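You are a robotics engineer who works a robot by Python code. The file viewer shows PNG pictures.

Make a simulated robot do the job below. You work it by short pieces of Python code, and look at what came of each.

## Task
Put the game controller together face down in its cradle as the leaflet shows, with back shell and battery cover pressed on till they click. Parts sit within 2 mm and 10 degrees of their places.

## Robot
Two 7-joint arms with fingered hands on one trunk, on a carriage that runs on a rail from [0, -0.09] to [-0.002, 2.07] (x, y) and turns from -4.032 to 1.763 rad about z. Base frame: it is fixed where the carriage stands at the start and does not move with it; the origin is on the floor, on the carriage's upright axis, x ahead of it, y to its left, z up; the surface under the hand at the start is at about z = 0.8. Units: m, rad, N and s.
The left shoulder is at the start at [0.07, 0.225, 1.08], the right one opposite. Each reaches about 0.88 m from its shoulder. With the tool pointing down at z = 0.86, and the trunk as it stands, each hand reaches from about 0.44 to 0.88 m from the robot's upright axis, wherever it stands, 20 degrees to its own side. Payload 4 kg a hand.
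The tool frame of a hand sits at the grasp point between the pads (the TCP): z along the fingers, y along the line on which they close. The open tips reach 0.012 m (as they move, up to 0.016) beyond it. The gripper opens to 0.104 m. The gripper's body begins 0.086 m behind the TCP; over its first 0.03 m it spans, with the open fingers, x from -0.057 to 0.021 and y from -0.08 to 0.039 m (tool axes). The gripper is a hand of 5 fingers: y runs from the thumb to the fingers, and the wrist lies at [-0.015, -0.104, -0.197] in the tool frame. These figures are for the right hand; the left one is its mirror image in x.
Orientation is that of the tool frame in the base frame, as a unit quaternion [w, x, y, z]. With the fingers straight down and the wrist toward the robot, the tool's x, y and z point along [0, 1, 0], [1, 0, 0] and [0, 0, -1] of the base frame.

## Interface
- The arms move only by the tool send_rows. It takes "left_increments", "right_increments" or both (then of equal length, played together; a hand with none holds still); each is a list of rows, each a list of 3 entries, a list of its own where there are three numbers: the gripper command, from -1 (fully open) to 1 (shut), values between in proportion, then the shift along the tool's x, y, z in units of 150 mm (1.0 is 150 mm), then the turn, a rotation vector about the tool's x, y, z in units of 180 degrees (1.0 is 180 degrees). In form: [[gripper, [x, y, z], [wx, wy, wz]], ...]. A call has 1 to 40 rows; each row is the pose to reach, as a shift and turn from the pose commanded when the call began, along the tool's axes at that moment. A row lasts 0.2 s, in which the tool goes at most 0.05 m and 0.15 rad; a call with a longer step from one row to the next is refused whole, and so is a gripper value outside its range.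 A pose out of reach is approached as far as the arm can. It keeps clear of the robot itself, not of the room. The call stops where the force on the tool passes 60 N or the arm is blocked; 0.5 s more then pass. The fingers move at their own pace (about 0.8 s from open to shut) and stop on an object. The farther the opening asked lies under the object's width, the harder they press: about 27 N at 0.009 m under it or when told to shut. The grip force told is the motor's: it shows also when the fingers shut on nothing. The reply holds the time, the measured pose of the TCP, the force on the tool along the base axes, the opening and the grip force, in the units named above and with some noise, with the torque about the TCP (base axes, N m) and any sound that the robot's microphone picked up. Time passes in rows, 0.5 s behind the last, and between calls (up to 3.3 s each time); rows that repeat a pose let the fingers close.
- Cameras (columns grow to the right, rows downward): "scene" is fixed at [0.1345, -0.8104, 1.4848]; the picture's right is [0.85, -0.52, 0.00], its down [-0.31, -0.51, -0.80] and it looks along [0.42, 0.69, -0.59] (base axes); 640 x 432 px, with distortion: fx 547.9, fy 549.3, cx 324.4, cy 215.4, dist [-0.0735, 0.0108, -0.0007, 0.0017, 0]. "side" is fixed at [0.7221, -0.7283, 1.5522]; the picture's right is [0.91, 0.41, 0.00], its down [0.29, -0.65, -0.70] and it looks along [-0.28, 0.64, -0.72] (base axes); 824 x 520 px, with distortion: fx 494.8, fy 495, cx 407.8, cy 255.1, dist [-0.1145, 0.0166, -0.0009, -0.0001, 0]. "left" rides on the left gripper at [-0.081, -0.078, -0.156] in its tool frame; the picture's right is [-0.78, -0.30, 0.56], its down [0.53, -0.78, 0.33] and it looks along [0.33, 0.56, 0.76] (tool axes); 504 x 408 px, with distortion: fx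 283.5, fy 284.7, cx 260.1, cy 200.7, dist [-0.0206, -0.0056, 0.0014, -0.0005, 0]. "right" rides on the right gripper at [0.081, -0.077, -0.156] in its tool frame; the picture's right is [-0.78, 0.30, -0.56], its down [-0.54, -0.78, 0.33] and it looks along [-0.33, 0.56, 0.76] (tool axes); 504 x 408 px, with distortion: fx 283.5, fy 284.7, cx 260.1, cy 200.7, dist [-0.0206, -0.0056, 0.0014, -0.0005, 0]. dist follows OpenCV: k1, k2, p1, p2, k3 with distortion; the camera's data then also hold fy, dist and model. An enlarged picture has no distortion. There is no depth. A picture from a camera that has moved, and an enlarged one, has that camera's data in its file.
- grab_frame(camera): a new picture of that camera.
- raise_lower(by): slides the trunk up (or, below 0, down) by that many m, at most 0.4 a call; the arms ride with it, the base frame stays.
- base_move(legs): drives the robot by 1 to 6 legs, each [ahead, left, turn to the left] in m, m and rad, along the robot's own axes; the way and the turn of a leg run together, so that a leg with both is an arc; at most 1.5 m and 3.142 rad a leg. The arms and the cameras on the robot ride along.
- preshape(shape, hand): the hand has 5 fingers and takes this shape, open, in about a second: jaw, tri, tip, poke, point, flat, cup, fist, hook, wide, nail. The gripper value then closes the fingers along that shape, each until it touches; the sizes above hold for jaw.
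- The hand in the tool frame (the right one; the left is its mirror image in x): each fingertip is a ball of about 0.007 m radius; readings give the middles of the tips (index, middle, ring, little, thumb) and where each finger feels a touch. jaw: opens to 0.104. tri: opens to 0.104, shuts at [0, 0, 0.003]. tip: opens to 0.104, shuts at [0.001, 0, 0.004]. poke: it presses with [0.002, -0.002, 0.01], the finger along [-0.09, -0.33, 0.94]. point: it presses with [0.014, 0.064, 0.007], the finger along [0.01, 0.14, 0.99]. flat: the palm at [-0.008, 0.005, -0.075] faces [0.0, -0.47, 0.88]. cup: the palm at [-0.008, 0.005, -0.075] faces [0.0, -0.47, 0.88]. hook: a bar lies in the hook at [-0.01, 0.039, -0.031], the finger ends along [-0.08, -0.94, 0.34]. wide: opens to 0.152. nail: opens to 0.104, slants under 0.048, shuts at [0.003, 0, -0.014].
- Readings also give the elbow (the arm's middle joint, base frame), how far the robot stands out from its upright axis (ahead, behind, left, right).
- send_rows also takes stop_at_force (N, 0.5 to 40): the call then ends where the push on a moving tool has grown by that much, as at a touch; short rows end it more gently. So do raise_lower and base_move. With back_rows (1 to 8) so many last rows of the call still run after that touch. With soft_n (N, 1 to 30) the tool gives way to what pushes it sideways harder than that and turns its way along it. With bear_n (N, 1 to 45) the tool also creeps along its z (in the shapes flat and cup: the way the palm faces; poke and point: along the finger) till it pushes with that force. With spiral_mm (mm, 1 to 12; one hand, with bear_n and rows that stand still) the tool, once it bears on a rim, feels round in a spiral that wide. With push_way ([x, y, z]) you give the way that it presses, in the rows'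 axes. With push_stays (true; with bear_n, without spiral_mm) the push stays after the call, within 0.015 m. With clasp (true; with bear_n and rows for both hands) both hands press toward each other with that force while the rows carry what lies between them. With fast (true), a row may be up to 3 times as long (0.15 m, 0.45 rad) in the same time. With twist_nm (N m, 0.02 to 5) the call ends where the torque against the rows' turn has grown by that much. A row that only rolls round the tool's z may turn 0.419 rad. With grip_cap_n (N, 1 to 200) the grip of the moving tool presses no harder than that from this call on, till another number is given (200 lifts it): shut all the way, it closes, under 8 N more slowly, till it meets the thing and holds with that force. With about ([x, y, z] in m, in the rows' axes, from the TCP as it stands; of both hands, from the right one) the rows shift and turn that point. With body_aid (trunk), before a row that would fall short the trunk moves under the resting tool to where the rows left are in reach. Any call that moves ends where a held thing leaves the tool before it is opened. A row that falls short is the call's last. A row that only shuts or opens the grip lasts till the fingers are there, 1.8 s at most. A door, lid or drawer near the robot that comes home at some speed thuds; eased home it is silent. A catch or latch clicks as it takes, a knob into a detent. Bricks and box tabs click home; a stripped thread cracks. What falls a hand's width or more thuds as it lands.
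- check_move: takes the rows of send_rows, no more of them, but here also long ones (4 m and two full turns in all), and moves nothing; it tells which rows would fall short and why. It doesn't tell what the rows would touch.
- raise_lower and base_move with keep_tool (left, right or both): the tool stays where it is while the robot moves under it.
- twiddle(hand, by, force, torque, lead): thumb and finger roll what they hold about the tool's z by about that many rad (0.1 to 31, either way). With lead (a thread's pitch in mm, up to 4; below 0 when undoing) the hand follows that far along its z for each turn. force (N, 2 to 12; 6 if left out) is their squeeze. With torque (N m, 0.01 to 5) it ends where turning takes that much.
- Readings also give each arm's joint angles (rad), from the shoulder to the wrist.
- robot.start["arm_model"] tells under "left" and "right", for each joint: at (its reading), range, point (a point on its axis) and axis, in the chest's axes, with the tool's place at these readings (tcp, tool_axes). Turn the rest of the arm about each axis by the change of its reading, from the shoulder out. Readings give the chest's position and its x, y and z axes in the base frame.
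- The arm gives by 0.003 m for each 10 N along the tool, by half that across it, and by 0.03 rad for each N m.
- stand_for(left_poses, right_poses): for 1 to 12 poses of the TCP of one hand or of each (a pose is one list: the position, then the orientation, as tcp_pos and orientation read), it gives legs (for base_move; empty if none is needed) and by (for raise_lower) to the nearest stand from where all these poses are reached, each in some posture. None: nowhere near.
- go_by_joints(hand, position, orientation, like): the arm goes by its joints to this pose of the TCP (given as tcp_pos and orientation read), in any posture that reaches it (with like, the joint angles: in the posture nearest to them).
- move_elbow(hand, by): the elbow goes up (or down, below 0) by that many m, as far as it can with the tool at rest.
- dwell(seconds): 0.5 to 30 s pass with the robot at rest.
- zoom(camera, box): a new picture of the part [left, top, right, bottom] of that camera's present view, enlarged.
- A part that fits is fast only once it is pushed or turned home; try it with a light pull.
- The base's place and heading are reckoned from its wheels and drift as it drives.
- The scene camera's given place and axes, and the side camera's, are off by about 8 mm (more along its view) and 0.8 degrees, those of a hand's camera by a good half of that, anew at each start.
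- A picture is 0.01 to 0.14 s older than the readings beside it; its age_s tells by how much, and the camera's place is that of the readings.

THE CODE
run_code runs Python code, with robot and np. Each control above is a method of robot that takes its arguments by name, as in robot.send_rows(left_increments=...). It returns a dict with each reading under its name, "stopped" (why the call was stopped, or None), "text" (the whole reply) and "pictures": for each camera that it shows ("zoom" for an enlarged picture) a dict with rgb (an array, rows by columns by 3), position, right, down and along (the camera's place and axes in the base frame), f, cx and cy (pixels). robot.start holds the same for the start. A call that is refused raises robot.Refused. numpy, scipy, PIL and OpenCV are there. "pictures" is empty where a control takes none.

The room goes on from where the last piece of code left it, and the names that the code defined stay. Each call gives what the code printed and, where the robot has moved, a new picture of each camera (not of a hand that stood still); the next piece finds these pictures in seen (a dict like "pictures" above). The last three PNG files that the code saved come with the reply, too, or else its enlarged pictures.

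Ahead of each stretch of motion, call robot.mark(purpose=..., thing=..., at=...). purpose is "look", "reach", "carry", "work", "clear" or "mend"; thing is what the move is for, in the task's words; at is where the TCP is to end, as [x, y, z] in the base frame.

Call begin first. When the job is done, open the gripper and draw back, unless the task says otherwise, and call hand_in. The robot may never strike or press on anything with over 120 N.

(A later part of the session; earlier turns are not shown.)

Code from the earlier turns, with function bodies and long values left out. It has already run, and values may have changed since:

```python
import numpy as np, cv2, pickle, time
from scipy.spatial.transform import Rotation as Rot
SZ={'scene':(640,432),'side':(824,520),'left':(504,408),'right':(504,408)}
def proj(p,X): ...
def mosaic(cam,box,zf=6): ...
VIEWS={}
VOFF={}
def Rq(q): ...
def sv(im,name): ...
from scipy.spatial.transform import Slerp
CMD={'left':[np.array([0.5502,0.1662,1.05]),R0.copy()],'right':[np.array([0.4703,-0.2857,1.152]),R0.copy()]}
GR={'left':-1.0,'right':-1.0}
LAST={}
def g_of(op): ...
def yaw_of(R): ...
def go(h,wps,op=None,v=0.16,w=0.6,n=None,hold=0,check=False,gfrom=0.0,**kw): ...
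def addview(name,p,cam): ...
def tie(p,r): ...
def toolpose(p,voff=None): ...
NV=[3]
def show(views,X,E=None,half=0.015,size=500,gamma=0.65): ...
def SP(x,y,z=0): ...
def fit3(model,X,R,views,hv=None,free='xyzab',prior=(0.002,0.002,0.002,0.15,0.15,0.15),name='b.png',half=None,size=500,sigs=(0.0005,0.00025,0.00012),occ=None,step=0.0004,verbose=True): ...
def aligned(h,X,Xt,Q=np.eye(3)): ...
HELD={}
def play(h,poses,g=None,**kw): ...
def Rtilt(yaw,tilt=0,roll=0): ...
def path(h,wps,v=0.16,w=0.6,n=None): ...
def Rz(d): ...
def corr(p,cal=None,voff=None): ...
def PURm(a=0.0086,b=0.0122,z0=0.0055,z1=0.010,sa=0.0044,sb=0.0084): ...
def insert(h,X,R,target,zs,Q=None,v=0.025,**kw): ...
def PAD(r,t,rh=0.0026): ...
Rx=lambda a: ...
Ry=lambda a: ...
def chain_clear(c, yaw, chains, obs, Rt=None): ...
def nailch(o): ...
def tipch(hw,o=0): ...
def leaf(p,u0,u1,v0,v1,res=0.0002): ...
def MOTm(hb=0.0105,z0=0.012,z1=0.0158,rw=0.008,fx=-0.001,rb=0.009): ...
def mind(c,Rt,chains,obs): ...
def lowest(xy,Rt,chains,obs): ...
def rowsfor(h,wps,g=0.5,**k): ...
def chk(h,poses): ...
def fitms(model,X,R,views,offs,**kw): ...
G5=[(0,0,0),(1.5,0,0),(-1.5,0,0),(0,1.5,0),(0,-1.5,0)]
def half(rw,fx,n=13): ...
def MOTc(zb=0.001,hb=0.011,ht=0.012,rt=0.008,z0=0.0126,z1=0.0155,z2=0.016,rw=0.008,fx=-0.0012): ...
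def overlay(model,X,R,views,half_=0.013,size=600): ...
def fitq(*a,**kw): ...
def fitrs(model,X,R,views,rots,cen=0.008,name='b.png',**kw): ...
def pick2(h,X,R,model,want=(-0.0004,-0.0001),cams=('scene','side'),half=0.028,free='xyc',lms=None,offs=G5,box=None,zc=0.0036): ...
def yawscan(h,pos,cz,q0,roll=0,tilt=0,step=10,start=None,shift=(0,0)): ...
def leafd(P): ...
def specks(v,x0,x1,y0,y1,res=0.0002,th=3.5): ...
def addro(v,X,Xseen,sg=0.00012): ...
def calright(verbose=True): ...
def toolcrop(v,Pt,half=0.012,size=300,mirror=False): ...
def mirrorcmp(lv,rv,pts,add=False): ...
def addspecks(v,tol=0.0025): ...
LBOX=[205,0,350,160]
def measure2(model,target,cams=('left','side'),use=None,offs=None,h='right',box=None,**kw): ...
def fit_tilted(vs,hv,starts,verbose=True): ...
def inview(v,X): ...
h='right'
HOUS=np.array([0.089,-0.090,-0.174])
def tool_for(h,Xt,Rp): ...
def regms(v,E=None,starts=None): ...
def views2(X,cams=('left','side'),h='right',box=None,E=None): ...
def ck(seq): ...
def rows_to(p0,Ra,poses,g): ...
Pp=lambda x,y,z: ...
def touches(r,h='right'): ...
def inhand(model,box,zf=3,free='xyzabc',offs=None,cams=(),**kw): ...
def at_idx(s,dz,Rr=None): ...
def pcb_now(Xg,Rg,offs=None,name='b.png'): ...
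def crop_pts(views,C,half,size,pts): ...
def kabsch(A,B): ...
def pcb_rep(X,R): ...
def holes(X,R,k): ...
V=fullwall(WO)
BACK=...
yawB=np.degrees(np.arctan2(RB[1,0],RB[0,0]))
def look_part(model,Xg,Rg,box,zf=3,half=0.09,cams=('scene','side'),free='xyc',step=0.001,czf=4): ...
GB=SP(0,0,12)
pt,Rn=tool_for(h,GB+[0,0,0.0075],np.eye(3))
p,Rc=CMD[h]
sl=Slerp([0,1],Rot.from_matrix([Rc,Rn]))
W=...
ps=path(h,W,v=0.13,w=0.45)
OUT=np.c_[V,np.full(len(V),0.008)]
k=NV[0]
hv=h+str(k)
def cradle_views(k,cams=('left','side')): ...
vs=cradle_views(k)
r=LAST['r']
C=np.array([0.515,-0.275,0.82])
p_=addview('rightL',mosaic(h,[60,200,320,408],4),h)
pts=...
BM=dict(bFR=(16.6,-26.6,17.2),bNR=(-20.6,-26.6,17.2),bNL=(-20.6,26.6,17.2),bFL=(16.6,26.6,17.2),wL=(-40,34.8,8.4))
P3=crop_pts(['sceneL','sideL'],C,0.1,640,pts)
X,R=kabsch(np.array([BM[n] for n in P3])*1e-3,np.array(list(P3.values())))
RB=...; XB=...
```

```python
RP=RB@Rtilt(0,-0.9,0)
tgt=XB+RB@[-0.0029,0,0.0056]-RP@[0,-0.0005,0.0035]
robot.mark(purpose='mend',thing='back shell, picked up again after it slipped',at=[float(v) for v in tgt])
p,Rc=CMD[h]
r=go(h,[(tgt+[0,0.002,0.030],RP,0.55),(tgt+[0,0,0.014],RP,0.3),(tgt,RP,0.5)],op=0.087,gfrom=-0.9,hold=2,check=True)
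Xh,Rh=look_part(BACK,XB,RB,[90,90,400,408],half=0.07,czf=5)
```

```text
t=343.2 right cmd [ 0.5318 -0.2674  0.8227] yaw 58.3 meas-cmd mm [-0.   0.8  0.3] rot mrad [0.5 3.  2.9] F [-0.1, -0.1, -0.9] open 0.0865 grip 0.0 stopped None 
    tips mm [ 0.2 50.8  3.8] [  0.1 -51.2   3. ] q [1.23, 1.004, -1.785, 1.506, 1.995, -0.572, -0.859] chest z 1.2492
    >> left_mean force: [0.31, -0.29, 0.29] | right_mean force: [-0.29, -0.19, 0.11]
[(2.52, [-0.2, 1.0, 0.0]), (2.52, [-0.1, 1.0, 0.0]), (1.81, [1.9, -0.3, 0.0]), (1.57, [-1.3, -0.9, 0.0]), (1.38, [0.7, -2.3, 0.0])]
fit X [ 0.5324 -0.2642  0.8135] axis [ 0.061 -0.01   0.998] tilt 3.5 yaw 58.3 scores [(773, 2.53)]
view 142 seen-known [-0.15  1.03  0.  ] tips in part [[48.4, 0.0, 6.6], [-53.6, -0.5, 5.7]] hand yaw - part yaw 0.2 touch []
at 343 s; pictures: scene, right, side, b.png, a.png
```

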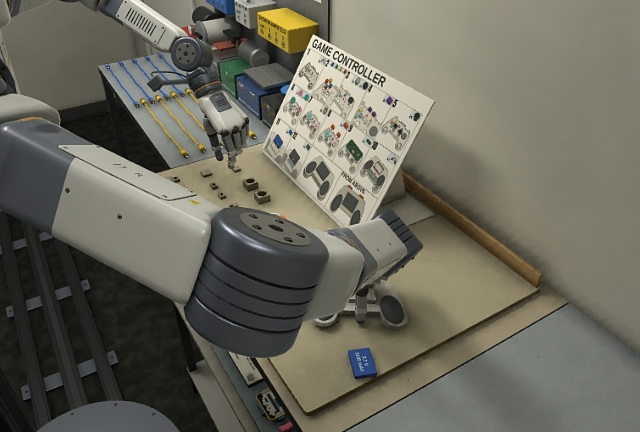

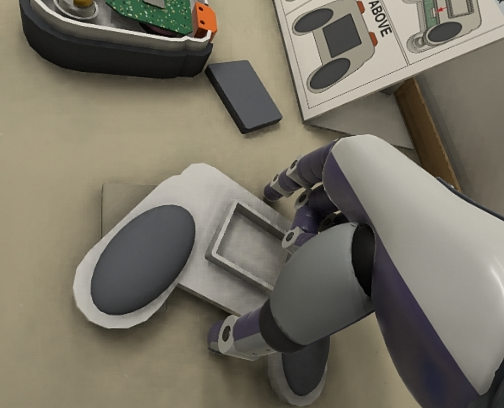

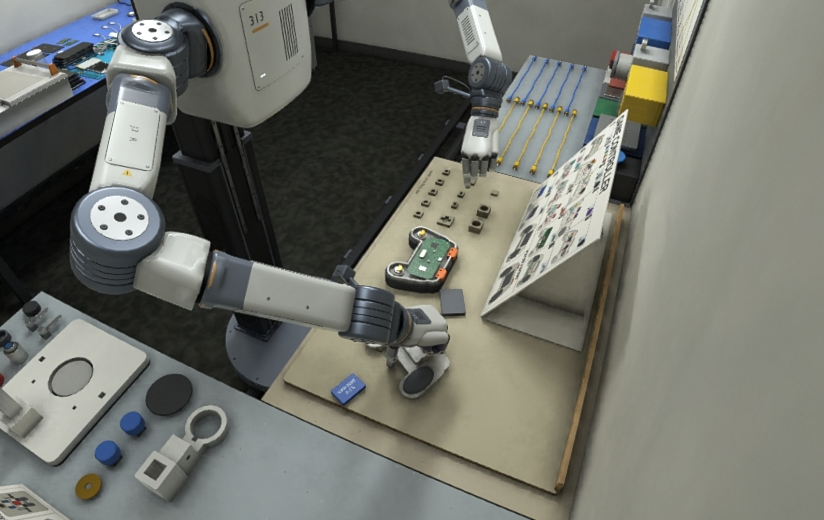

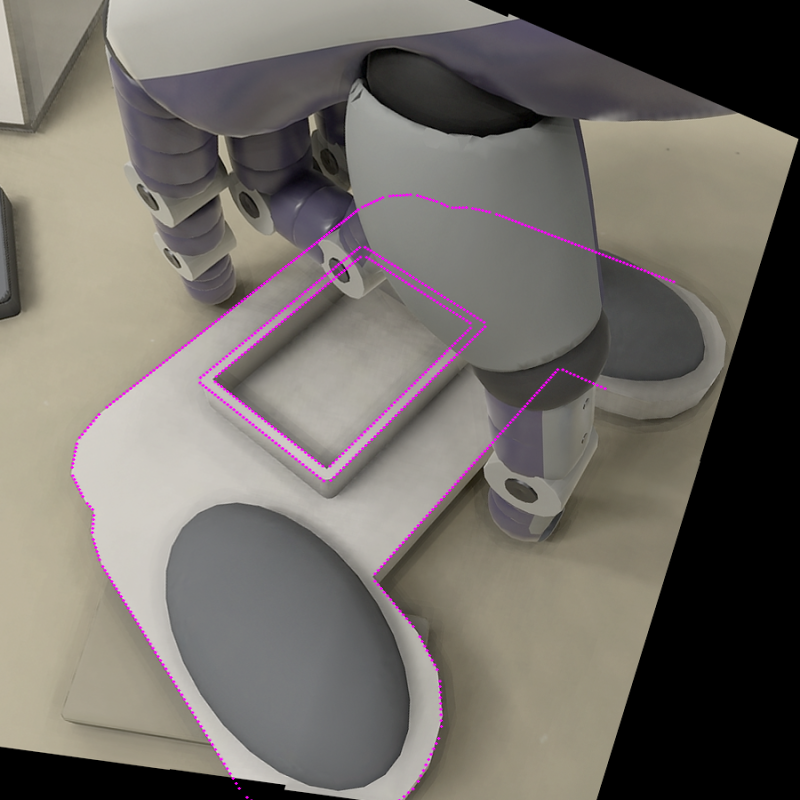

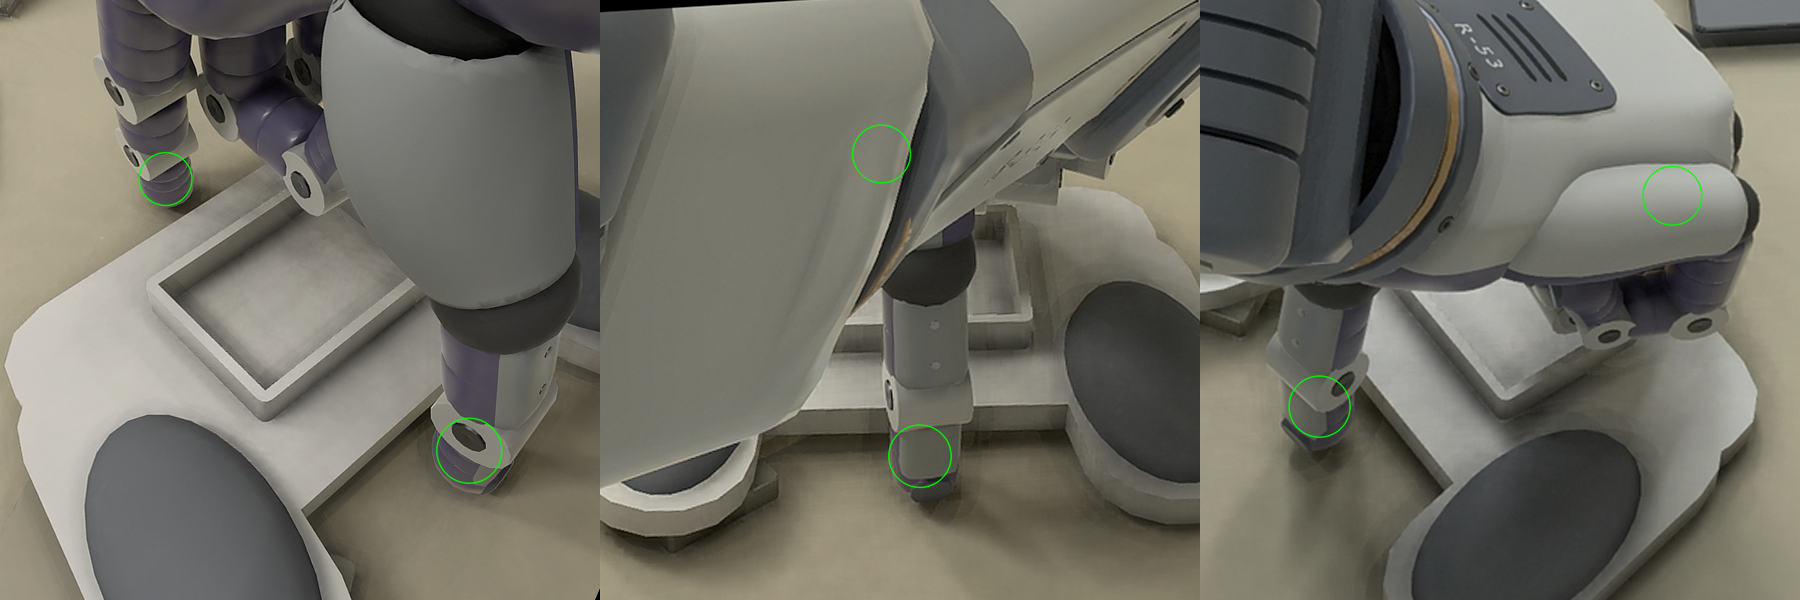

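```python
p,Rc=CMD[h]; q_=p+RB@[-0.0002,0.0002,0]+[0,0,-0.0016]
r=play(h,[(q_,Rc)]*4,[g_of(0.083),g_of(0.083),g_of(0.060),g_of(0.060)],grip_cap_n=8)
Xh,Rh=look_part(BACK,Xh,Rh,[90,90,400,408],half=0.07,cams=())
tc=touches(r)
if tc[0] is not None and tc[4] is not None:
    p,Rc=CMD[h]
    robot.mark(purpose='carry',thing='back shell onto the front shell',at=[0.477,-0.064,0.848])
    r=play(h,[(p+[0,0,z*1e-3],Rc) for z in (0.8,3,6.5,10)],GR[h])
    X,R=inhand(BACK,[60,130,340,408],size=700,step=0.001,offs=[(0,0,0),(0,0,-1.5)])
```

```text
t=345.1 right cmd [ 0.5315 -0.2675  0.8211] yaw 58.3 meas-cmd mm [ 0.2 -0.   0.2] rot mrad [0.5 3.  2.9] F [-0.7, 0.1, -0.5] open 0.0717 grip 8.1 stopped None 
    tips mm [ 0.2 43.2  4. ] [  0.2 -42.2   3. ] q [1.227, 1.004, -1.785, 1.504, 1.997, -0.571, -0.862] chest z 1.2492
    >> left_mean force: [-0.04, 0.12, -0.21] | right_mean force: [0.06, 0.15, 0.14] | right_touch: [[0.0, 0.0381, 0.0035], -, -, -, [-0.0003, -0.0352, 0.0027]]
[(2.52, [1.0, 0.5, 0.0]), (2.52, [1.0, 0.5, 0.0]), (2.51, [1.0, 0.5, 0.0]), (1.67, [-0.3, -1.5, 0.0]), (1.66, [-0.3, -1.5, 0.0])]
fit X [ 0.5334 -0.2637  0.8135] axis [ 0.061 -0.011  0.998] tilt 3.5 yaw 58.0 scores [(730, 2.51)]
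view 143 seen-known [0.97 0.48 0.  ] tips in part [[39.1, 0.3, 4.8], [-46.3, -0.4, 4.3]] hand yaw - part yaw 0.5 touch [[34.0, 0.0, 5.2], [-39.3, -0.8, 4.7]]
t=346.6 right cmd [ 0.5315 -0.2675  0.8311] yaw 58.3 meas-cmd mm [-0.2  0.2  0.2] rot mrad [0.5 3.  2.9] F [-0.7, 0.3, -0.2] open 0.0717 grip 8.6 stopped None 
    tips mm [ 0.2 43.2  4. ] [ -0.5 -41.5   3. ] q [1.246, 1.016, -1.785, 1.527, 1.981, -0.583, -0.836] chest z 1.2492
    >> right_touch: [[0.0002, 0.0382, 0.0042], -, -, -, [0.0003, -0.036, 0.0032]]
[(2.58, [-0.0, -0.1, 0.3]), (2.57, [-0.1, -0.1, 0.4])]
fit X [ 0.533  -0.2634  0.8237] axis [ 0.057 -0.008  0.998] tilt 3.3 yaw 58.0 scores [(728, 2.57)]
in tool [0.21 3.85 7.71] change [-0.02 -0.16 -0.42] turn deg (tool axes) [ 0.05 -0.22  0.05]
pose [ 0.533  -0.2634  0.8237] [58.   1.4  3. ] tips in part [[ 39.3   0.3   4.4]
 [-45.4  -1.1   3.9]] touch [array([34.3,  0.3,  4.1]), array([-39.9,  -0.3,   3.8])]
at 347 s; pictures: scene, right, side, a.png, b.png
```

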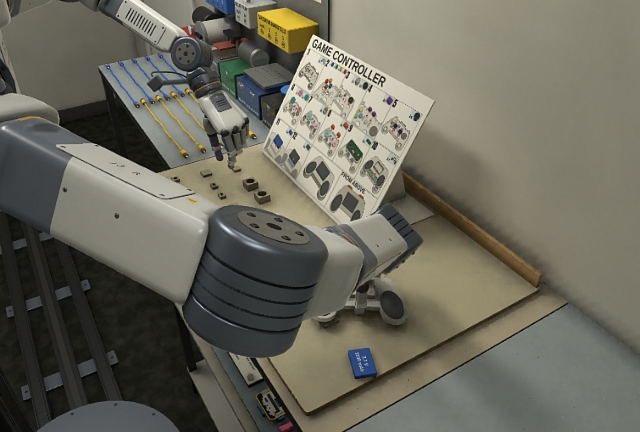

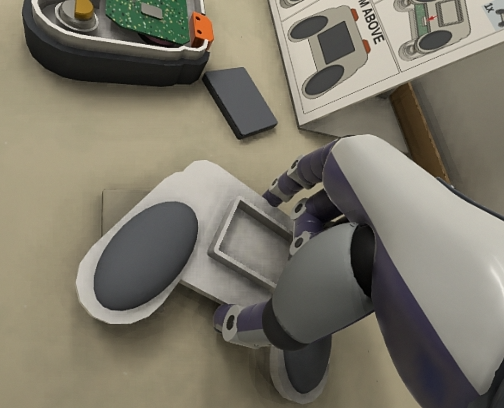

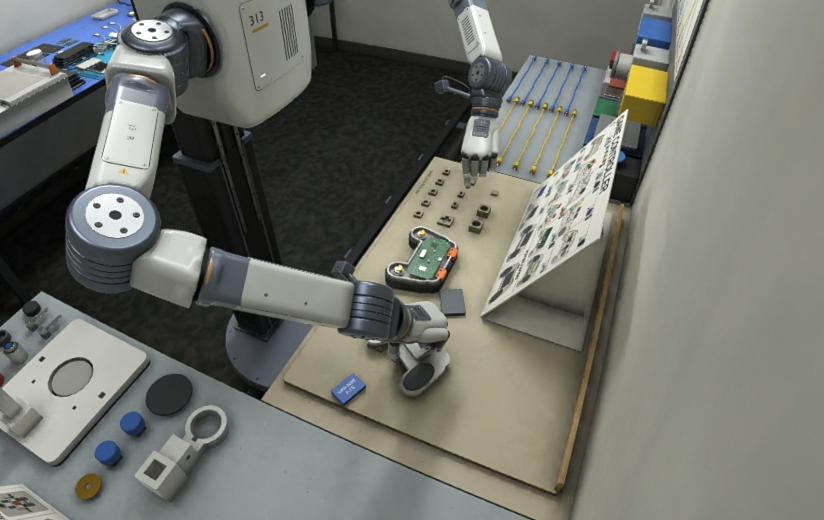

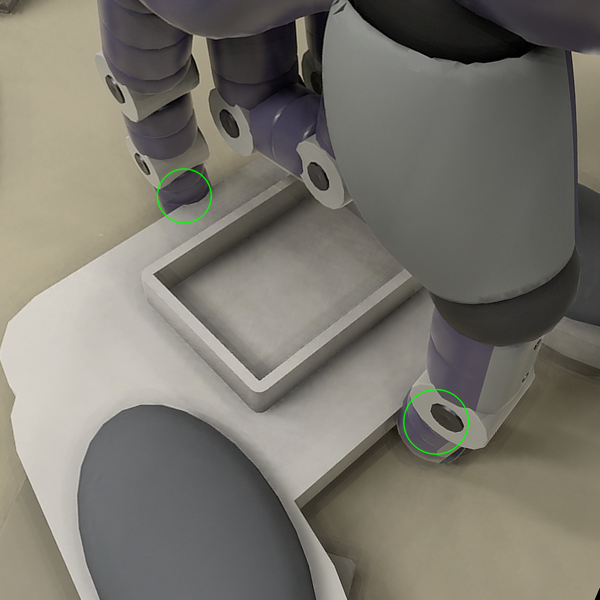

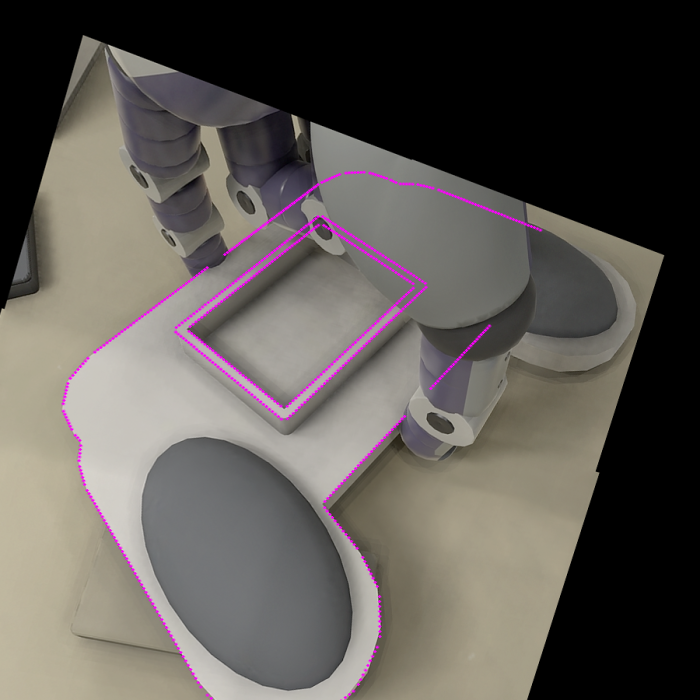

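```python
pt,Rn=tool_for(h,GB+[0,0,0.0075],np.eye(3))
p,Rc=CMD[h]; sl=Slerp([0,1],Rot.from_matrix([Rc,Rn]))
W=[([p[0]-0.001,p[1]+0.003,0.853],sl(0.03).as_matrix(),0.35),([0.519,-0.225,0.868],sl(0.28).as_matrix()),([0.484,-0.10,0.868],sl(0.92).as_matrix()),(pt+[0,0,0.008],Rn,0.45),(pt,Rn,0.45)]
ps=path(h,W,v=0.12,w=0.42)
print(len(ps),min(leafd(a+(HELD[h][0]+OUT@HELD[h][1].T)@b.T).min() for a,b in ps),min(leafd(a+b@HOUS)[0] for a,b in ps))
r=go(h,W,v=0.12,w=0.42,hold=1,check=True)
k=NV[0]; NV[0]+=1; hv=h+str(k)
p_=addview(hv,mosaic(h,[50,130,400,408],3),h); tie(p_,r)
vs=cradle_views(k)
sv(show([hv]+vs,SP(-15,0,15),half=0.09,size=640,gamma=0.8),'a.png')
t,Rt=toolpose(p_); X=t+Rt@HELD[h][0]; R=Rt@HELD[h][1]
X,R=fitms(BACK,X,R,vs,G5,hv=hv,free='xyzabc',size=800,step=0.001)
print(((X-GB)*1e3).round(2),Rot.from_matrix(R).as_euler('xyz',degrees=True).round(2))
```

```text
19 0.09065708439912885 0.3089142965120814
t=350.7 right cmd [ 0.4759 -0.064   0.8549] yaw 0.5 meas-cmd mm [-0.7  0.1  1.4] rot mrad [-2.5  1.3  5.3] F [-1.2, 0.0, -0.3] open 0.0716 grip 8.0 stopped None 
    tips mm [ 0.2 43.2  4. ] [ -0.5 -41.5   3. ] q [1.101, 0.574, -1.7, 2.018, 0.372, -1.398, 1.614] chest z 1.2475
    >> right_touch: [[-0.0006, 0.038, 0.0037], -, -, -, [0.0, -0.0362, 0.0031]]
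[(1.58, [0.8, -0.1, -1.1]), (1.58, [0.8, -0.1, -1.1]), (1.58, [0.8, -0.1, -1.1]), (1.4, [0.5, 1.3, -0.3]), (1.11, [-0.8, 1.3, -0.2])]
fit X [ 0.4803 -0.0634  0.8473] axis [-0.004  0.005  1.   ] tilt 0.4 yaw 0.4 scores [(733, 1.92), (798, 1.27)]
[0.4  0.37 7.57] [-0.31 -0.24  0.37]
at 351 s; pictures: scene, right, side, a.png, b.png
```

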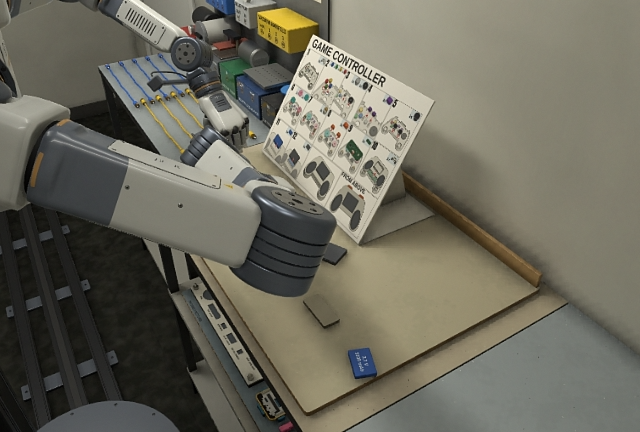

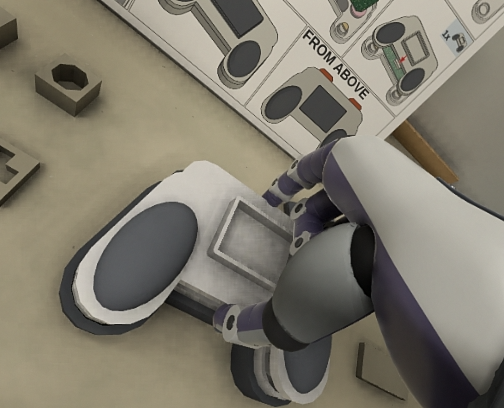

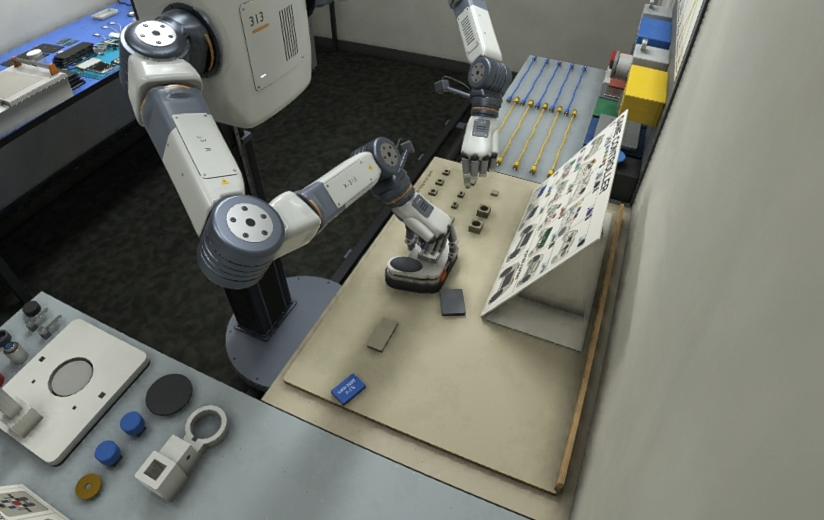

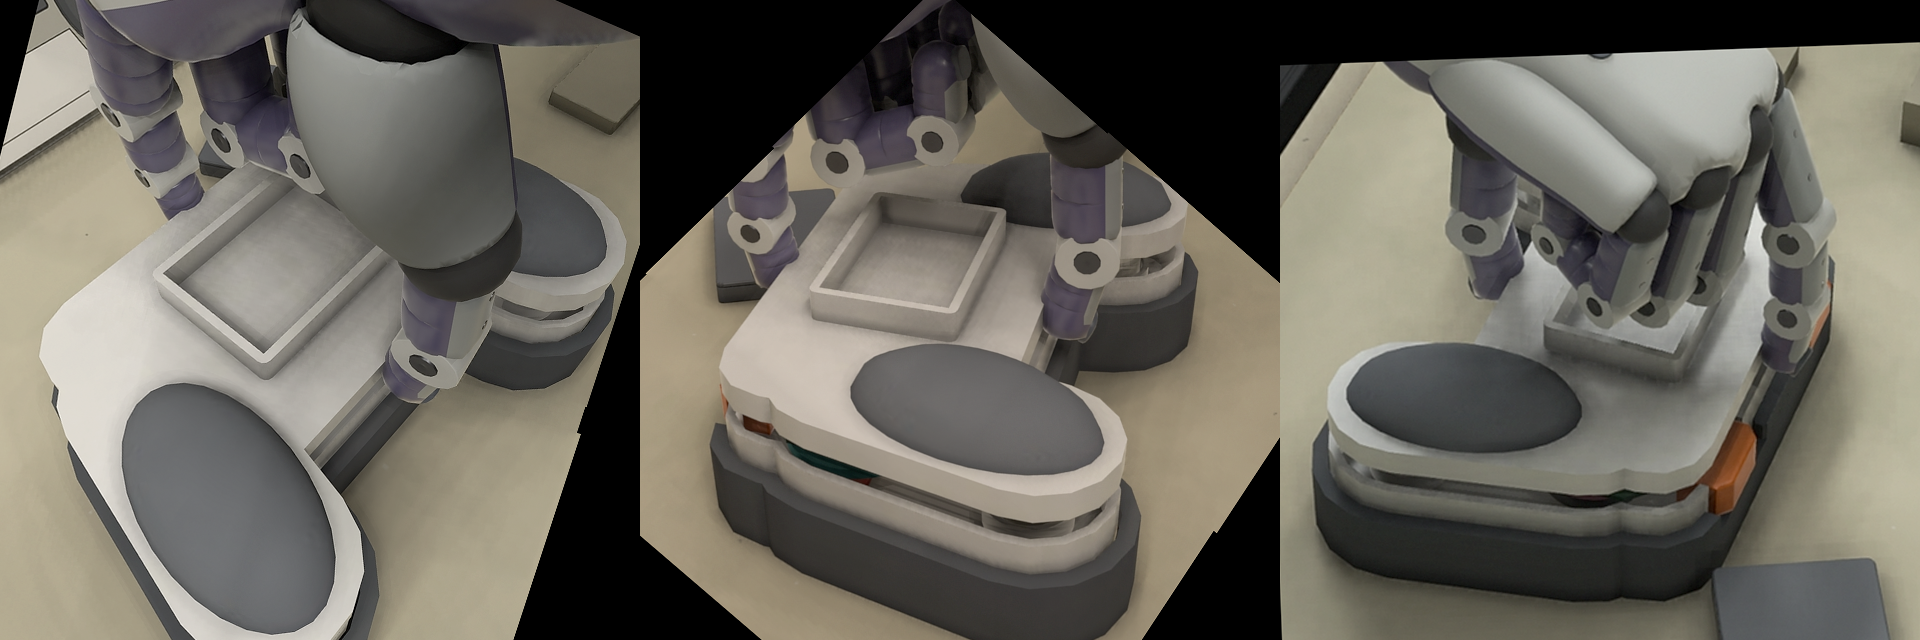

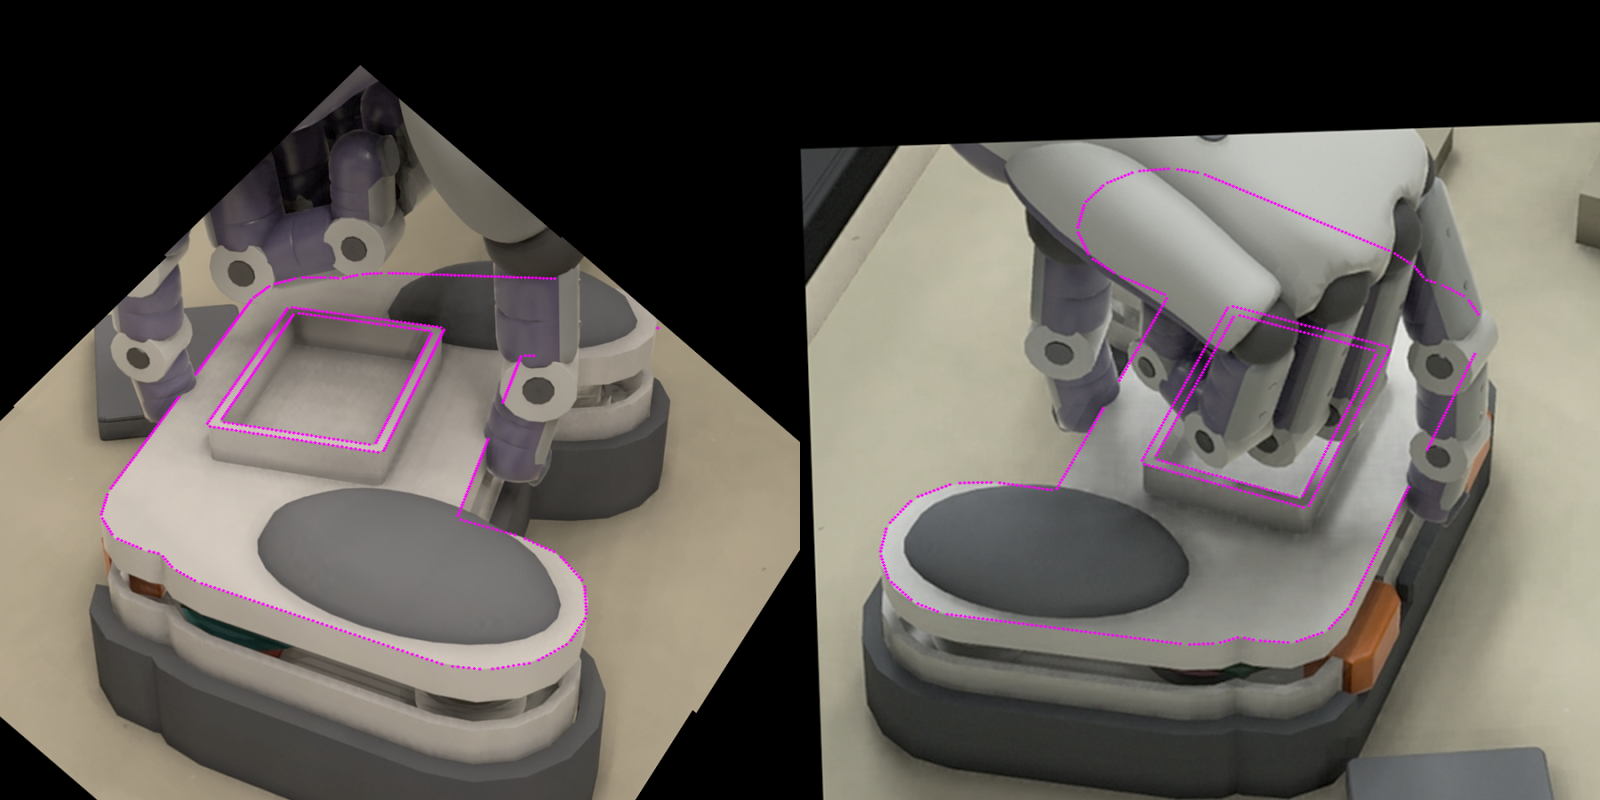

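```python
r=insert(h,X,R,GB,[0.0055,0.0025],Q=R.T,v=0.012,stop_at_force=3,grip_cap_n=6)
def back_now(Xg,Rg,offs=[(0,0,0),(0,0,1),(0,0,-1)],cams=('left','side'),model=None,name='b.png'):
    k=NV[0]; NV[0]+=1; hv=h+str(k)
    p_=addview(hv,mosaic(h,[50,130,400,408],3),h); tie(p_,LAST['r'])
    vs=cradle_views(k,cams)
    X,R=fitms(model or BACK,Xg,Rg,vs,offs,hv=hv,free='xyzabc',size=800,step=0.001,name=name)
    print('back - target',((X-GB)*1e3).round(2),Rot.from_matrix(R).as_euler('xyz',degrees=True).round(2))
    return X,R,[hv]+vs
X,R,vs=back_now(GB+[0,0,0.0025],np.eye(3))
sv(np.vstack([np.hstack([show([vs[1]],SP(x,y,12),half=0.022,size=500) for x,y in ((22,60),(-62,74),(-55,-38))]),np.hstack([show([vs[2]],SP(x,y,12),half=0.022,size=500) for x,y in ((28,-56),(-58,-76),(34,0))])]),'a.png')
```

```text
t=351.9 right cmd [ 0.4755 -0.0644  0.8498] yaw 0.1 meas-cmd mm [-0.9  0.7 -0.4] rot mrad [-3.5  4.2  0.5] F [1.4, -1.2, -0.5] open 0.0687 grip 5.7 stopped None 
    tips mm [ 1.2 40.3  3.7] [  0.3 -40.    3. ] q [1.091, 0.574, -1.698, 2.009, 0.368, -1.393, 1.621] chest z 1.2475
    >> right_touch: [[0.0007, 0.0378, 0.0038], -, -, -, [0.0, -0.0354, 0.0029]]
[(1.63, [-0.9, 0.2, -0.4]), (1.63, [-0.9, 0.2, -0.4]), (1.24, [1.3, 0.4, -0.3])]
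fit X [ 0.479  -0.0636  0.8419] axis [-0.006  0.001  1.   ] tilt 0.3 yaw 0.6 scores [(726, 1.98), (780, 1.31)]
back - target [-0.93  0.19  2.11] [-0.05 -0.34  0.56]
at 352 s; pictures: scene, right, side, b.png, a.png
```

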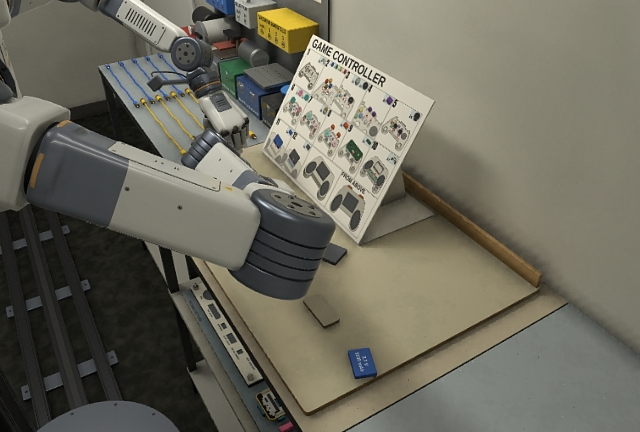

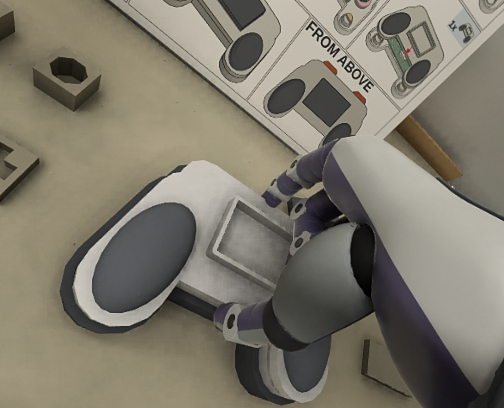

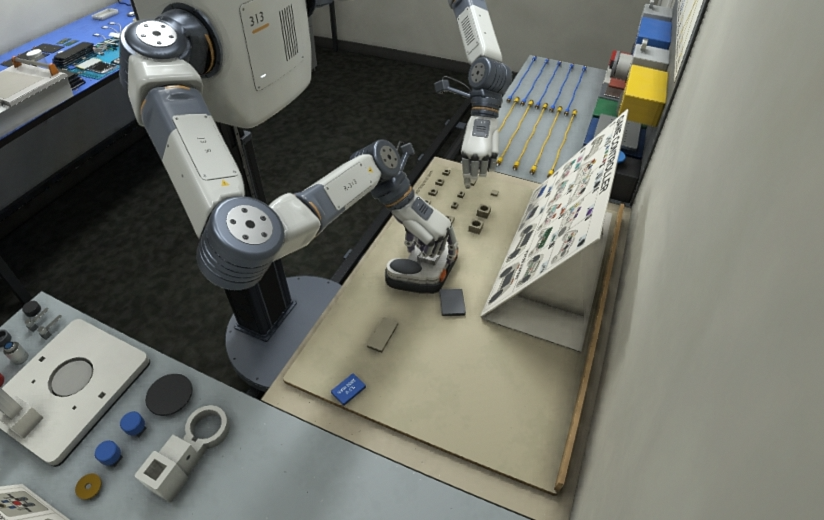

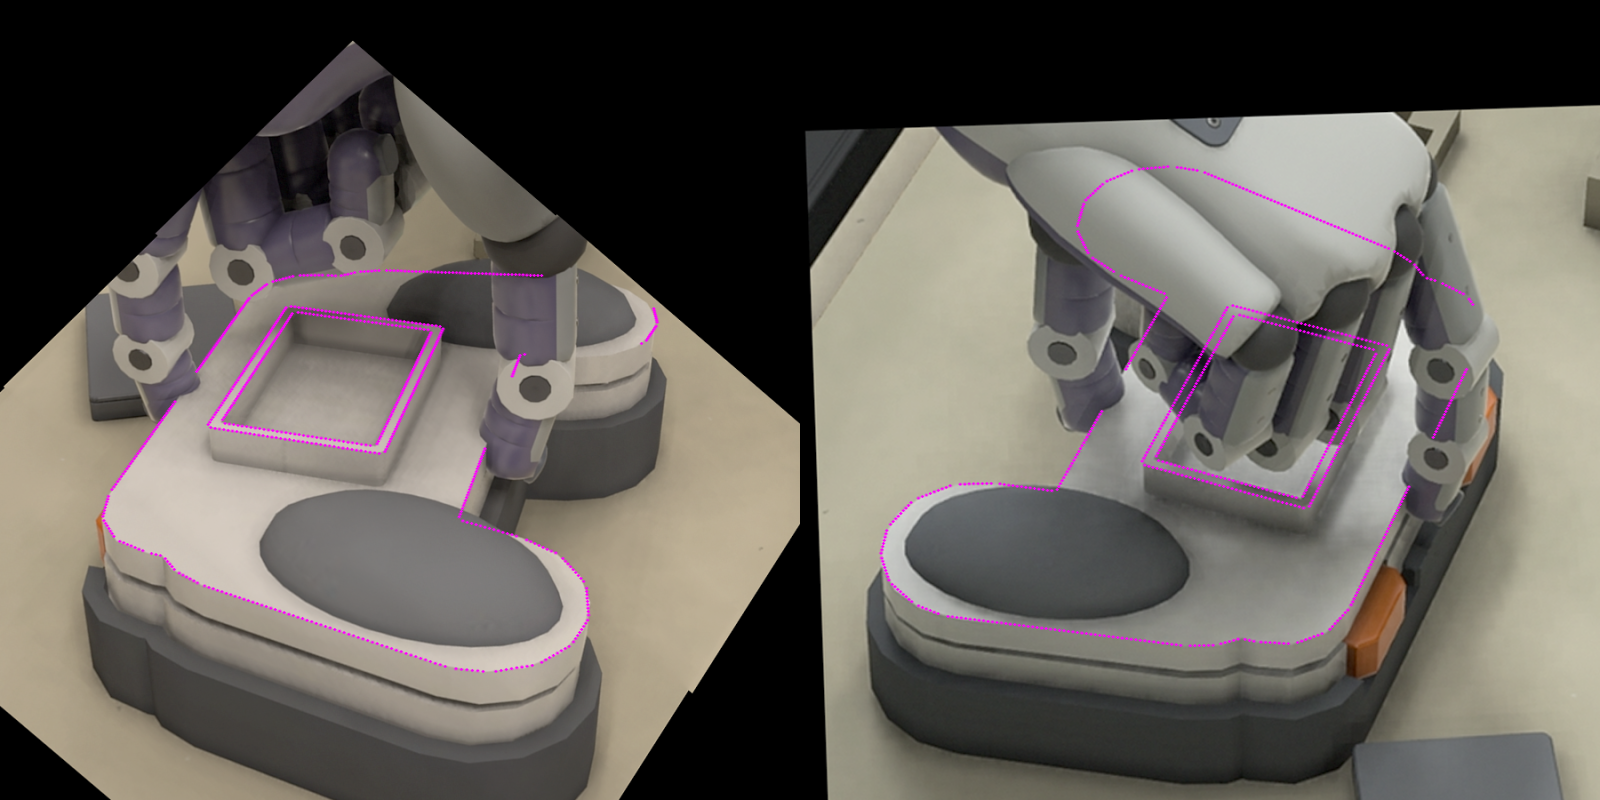

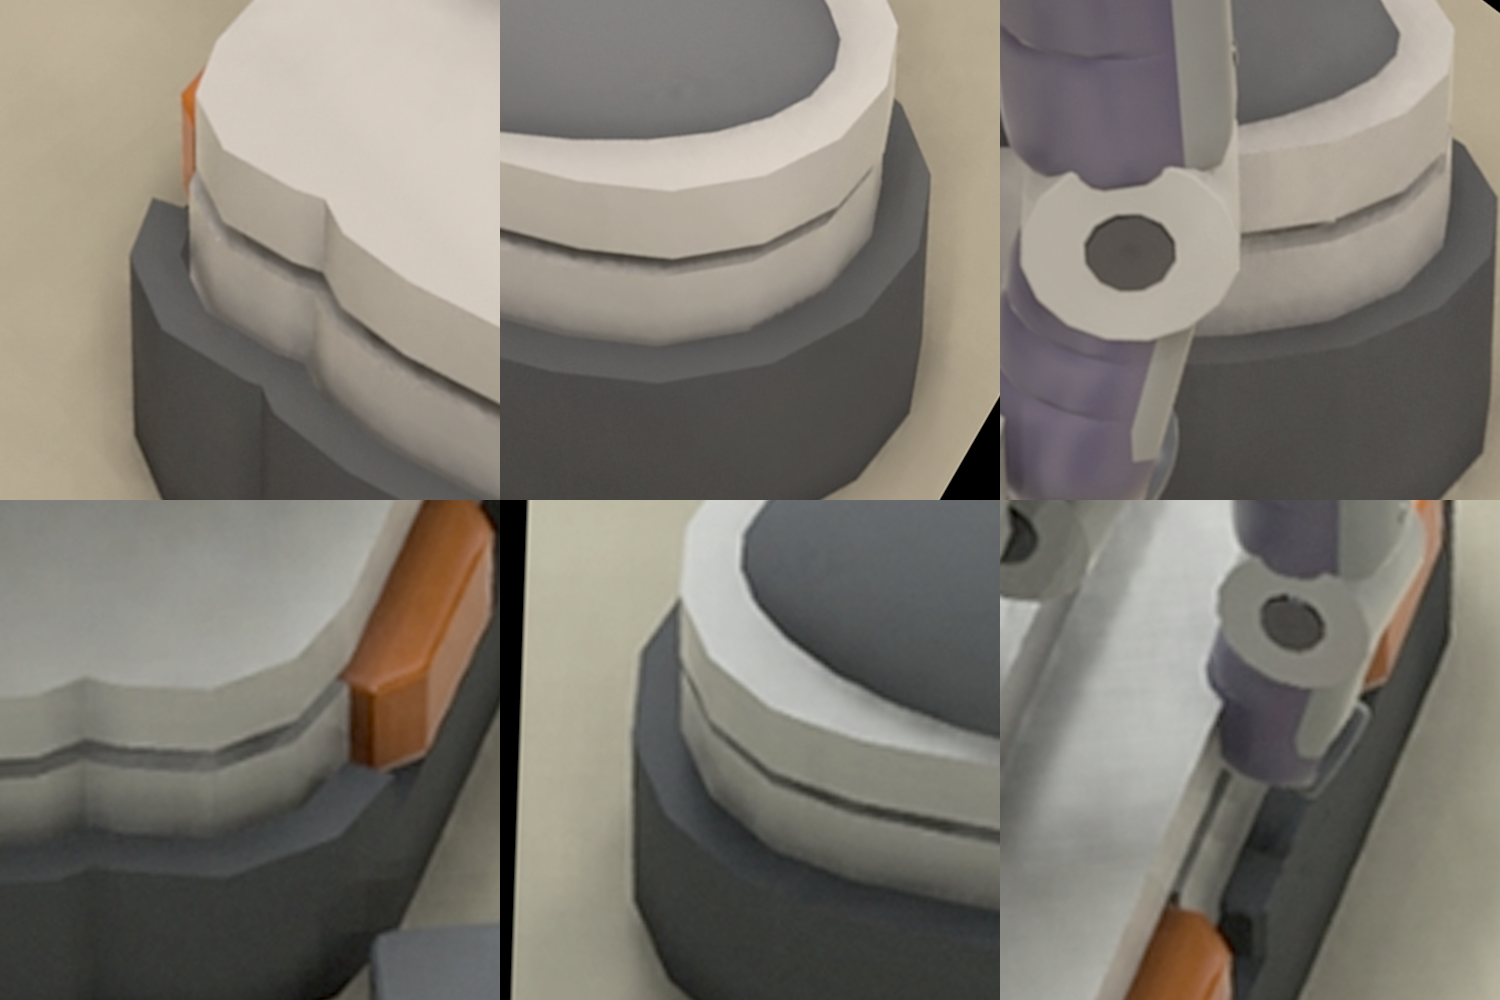

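```python
Q=R.T; pt,Rn=aligned(h,X,GB+[-0.0001,0,0.0],Q); p=CMD[h][0]
ps=[(np.r_[pt[:2],p[2]-0.0003],Rn),(np.r_[pt[:2],p[2]-0.001],Rn),(pt+[0,0,0.0003],Rn),(pt-[0,0,0.0004],Rn),(pt-[0,0,0.0004],Rn),(pt-[0,0,0.0004],Rn)]
r=play(h,ps,stop_at_force=4)
X,R,vs=back_now(GB+[0,0,0.0005],np.eye(3))
def seam(vs,name='a.png'):
    sv(np.vstack([np.hstack([show([vs[1]],SP(x,y,12),half=0.022,size=500) for x,y in ((22,60),(-62,74),(-60,-45))]),np.hstack([show([vs[2]],SP(x,y,12),half=0.022,size=500) for x,y in ((28,-56),(-58,-76),(34,0))])]),name)
seam(vs)
```

```text
t=353.1 right cmd [ 0.4764 -0.0646  0.8509] yaw -0.4 meas-cmd mm [-0.7  0.6  0. ] rot mrad [-2.8 -3.   3.1] F [-0.6, 0.3, -0.1] open 0.0629 grip 6.3 stopped stopped in row 3 (right hand): the force on the tool changed by as much as was asked; the commanded pose now lies on the row's line, as far along as the tool got 
    tips mm [ 0.4 40.3  3.1] [ -0.2 -37.8   2.6] q [1.089, 0.571, -1.695, 2.005, 0.37, -1.4, 1.625] chest z 1.2475
    >> right_touch: [[0.0003, 0.0381, 0.0044], -, -, -, [-0.0009, -0.0357, 0.0027]] | stopped in row 3 (right hand): the force on the tool changed by as much as was asked; the commanded pose now lies on the row's line, as far along as the tool got
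[(1.6, [0.6, 0.1, 2.0]), (1.6, [0.6, 0.1, 2.0]), (0.98, [-0.7, 0.0, 0.0])]
fit X [ 0.4805 -0.0637  0.8423] axis [-0.003  0.015  1.   ] tilt 0.9 yaw -0.3 scores [(717, 1.96), (747, 1.26)]
back - target [0.62 0.07 2.54] [-0.87 -0.18 -0.25]
at 353 s; pictures: scene, right, side, b.png, a.png
```

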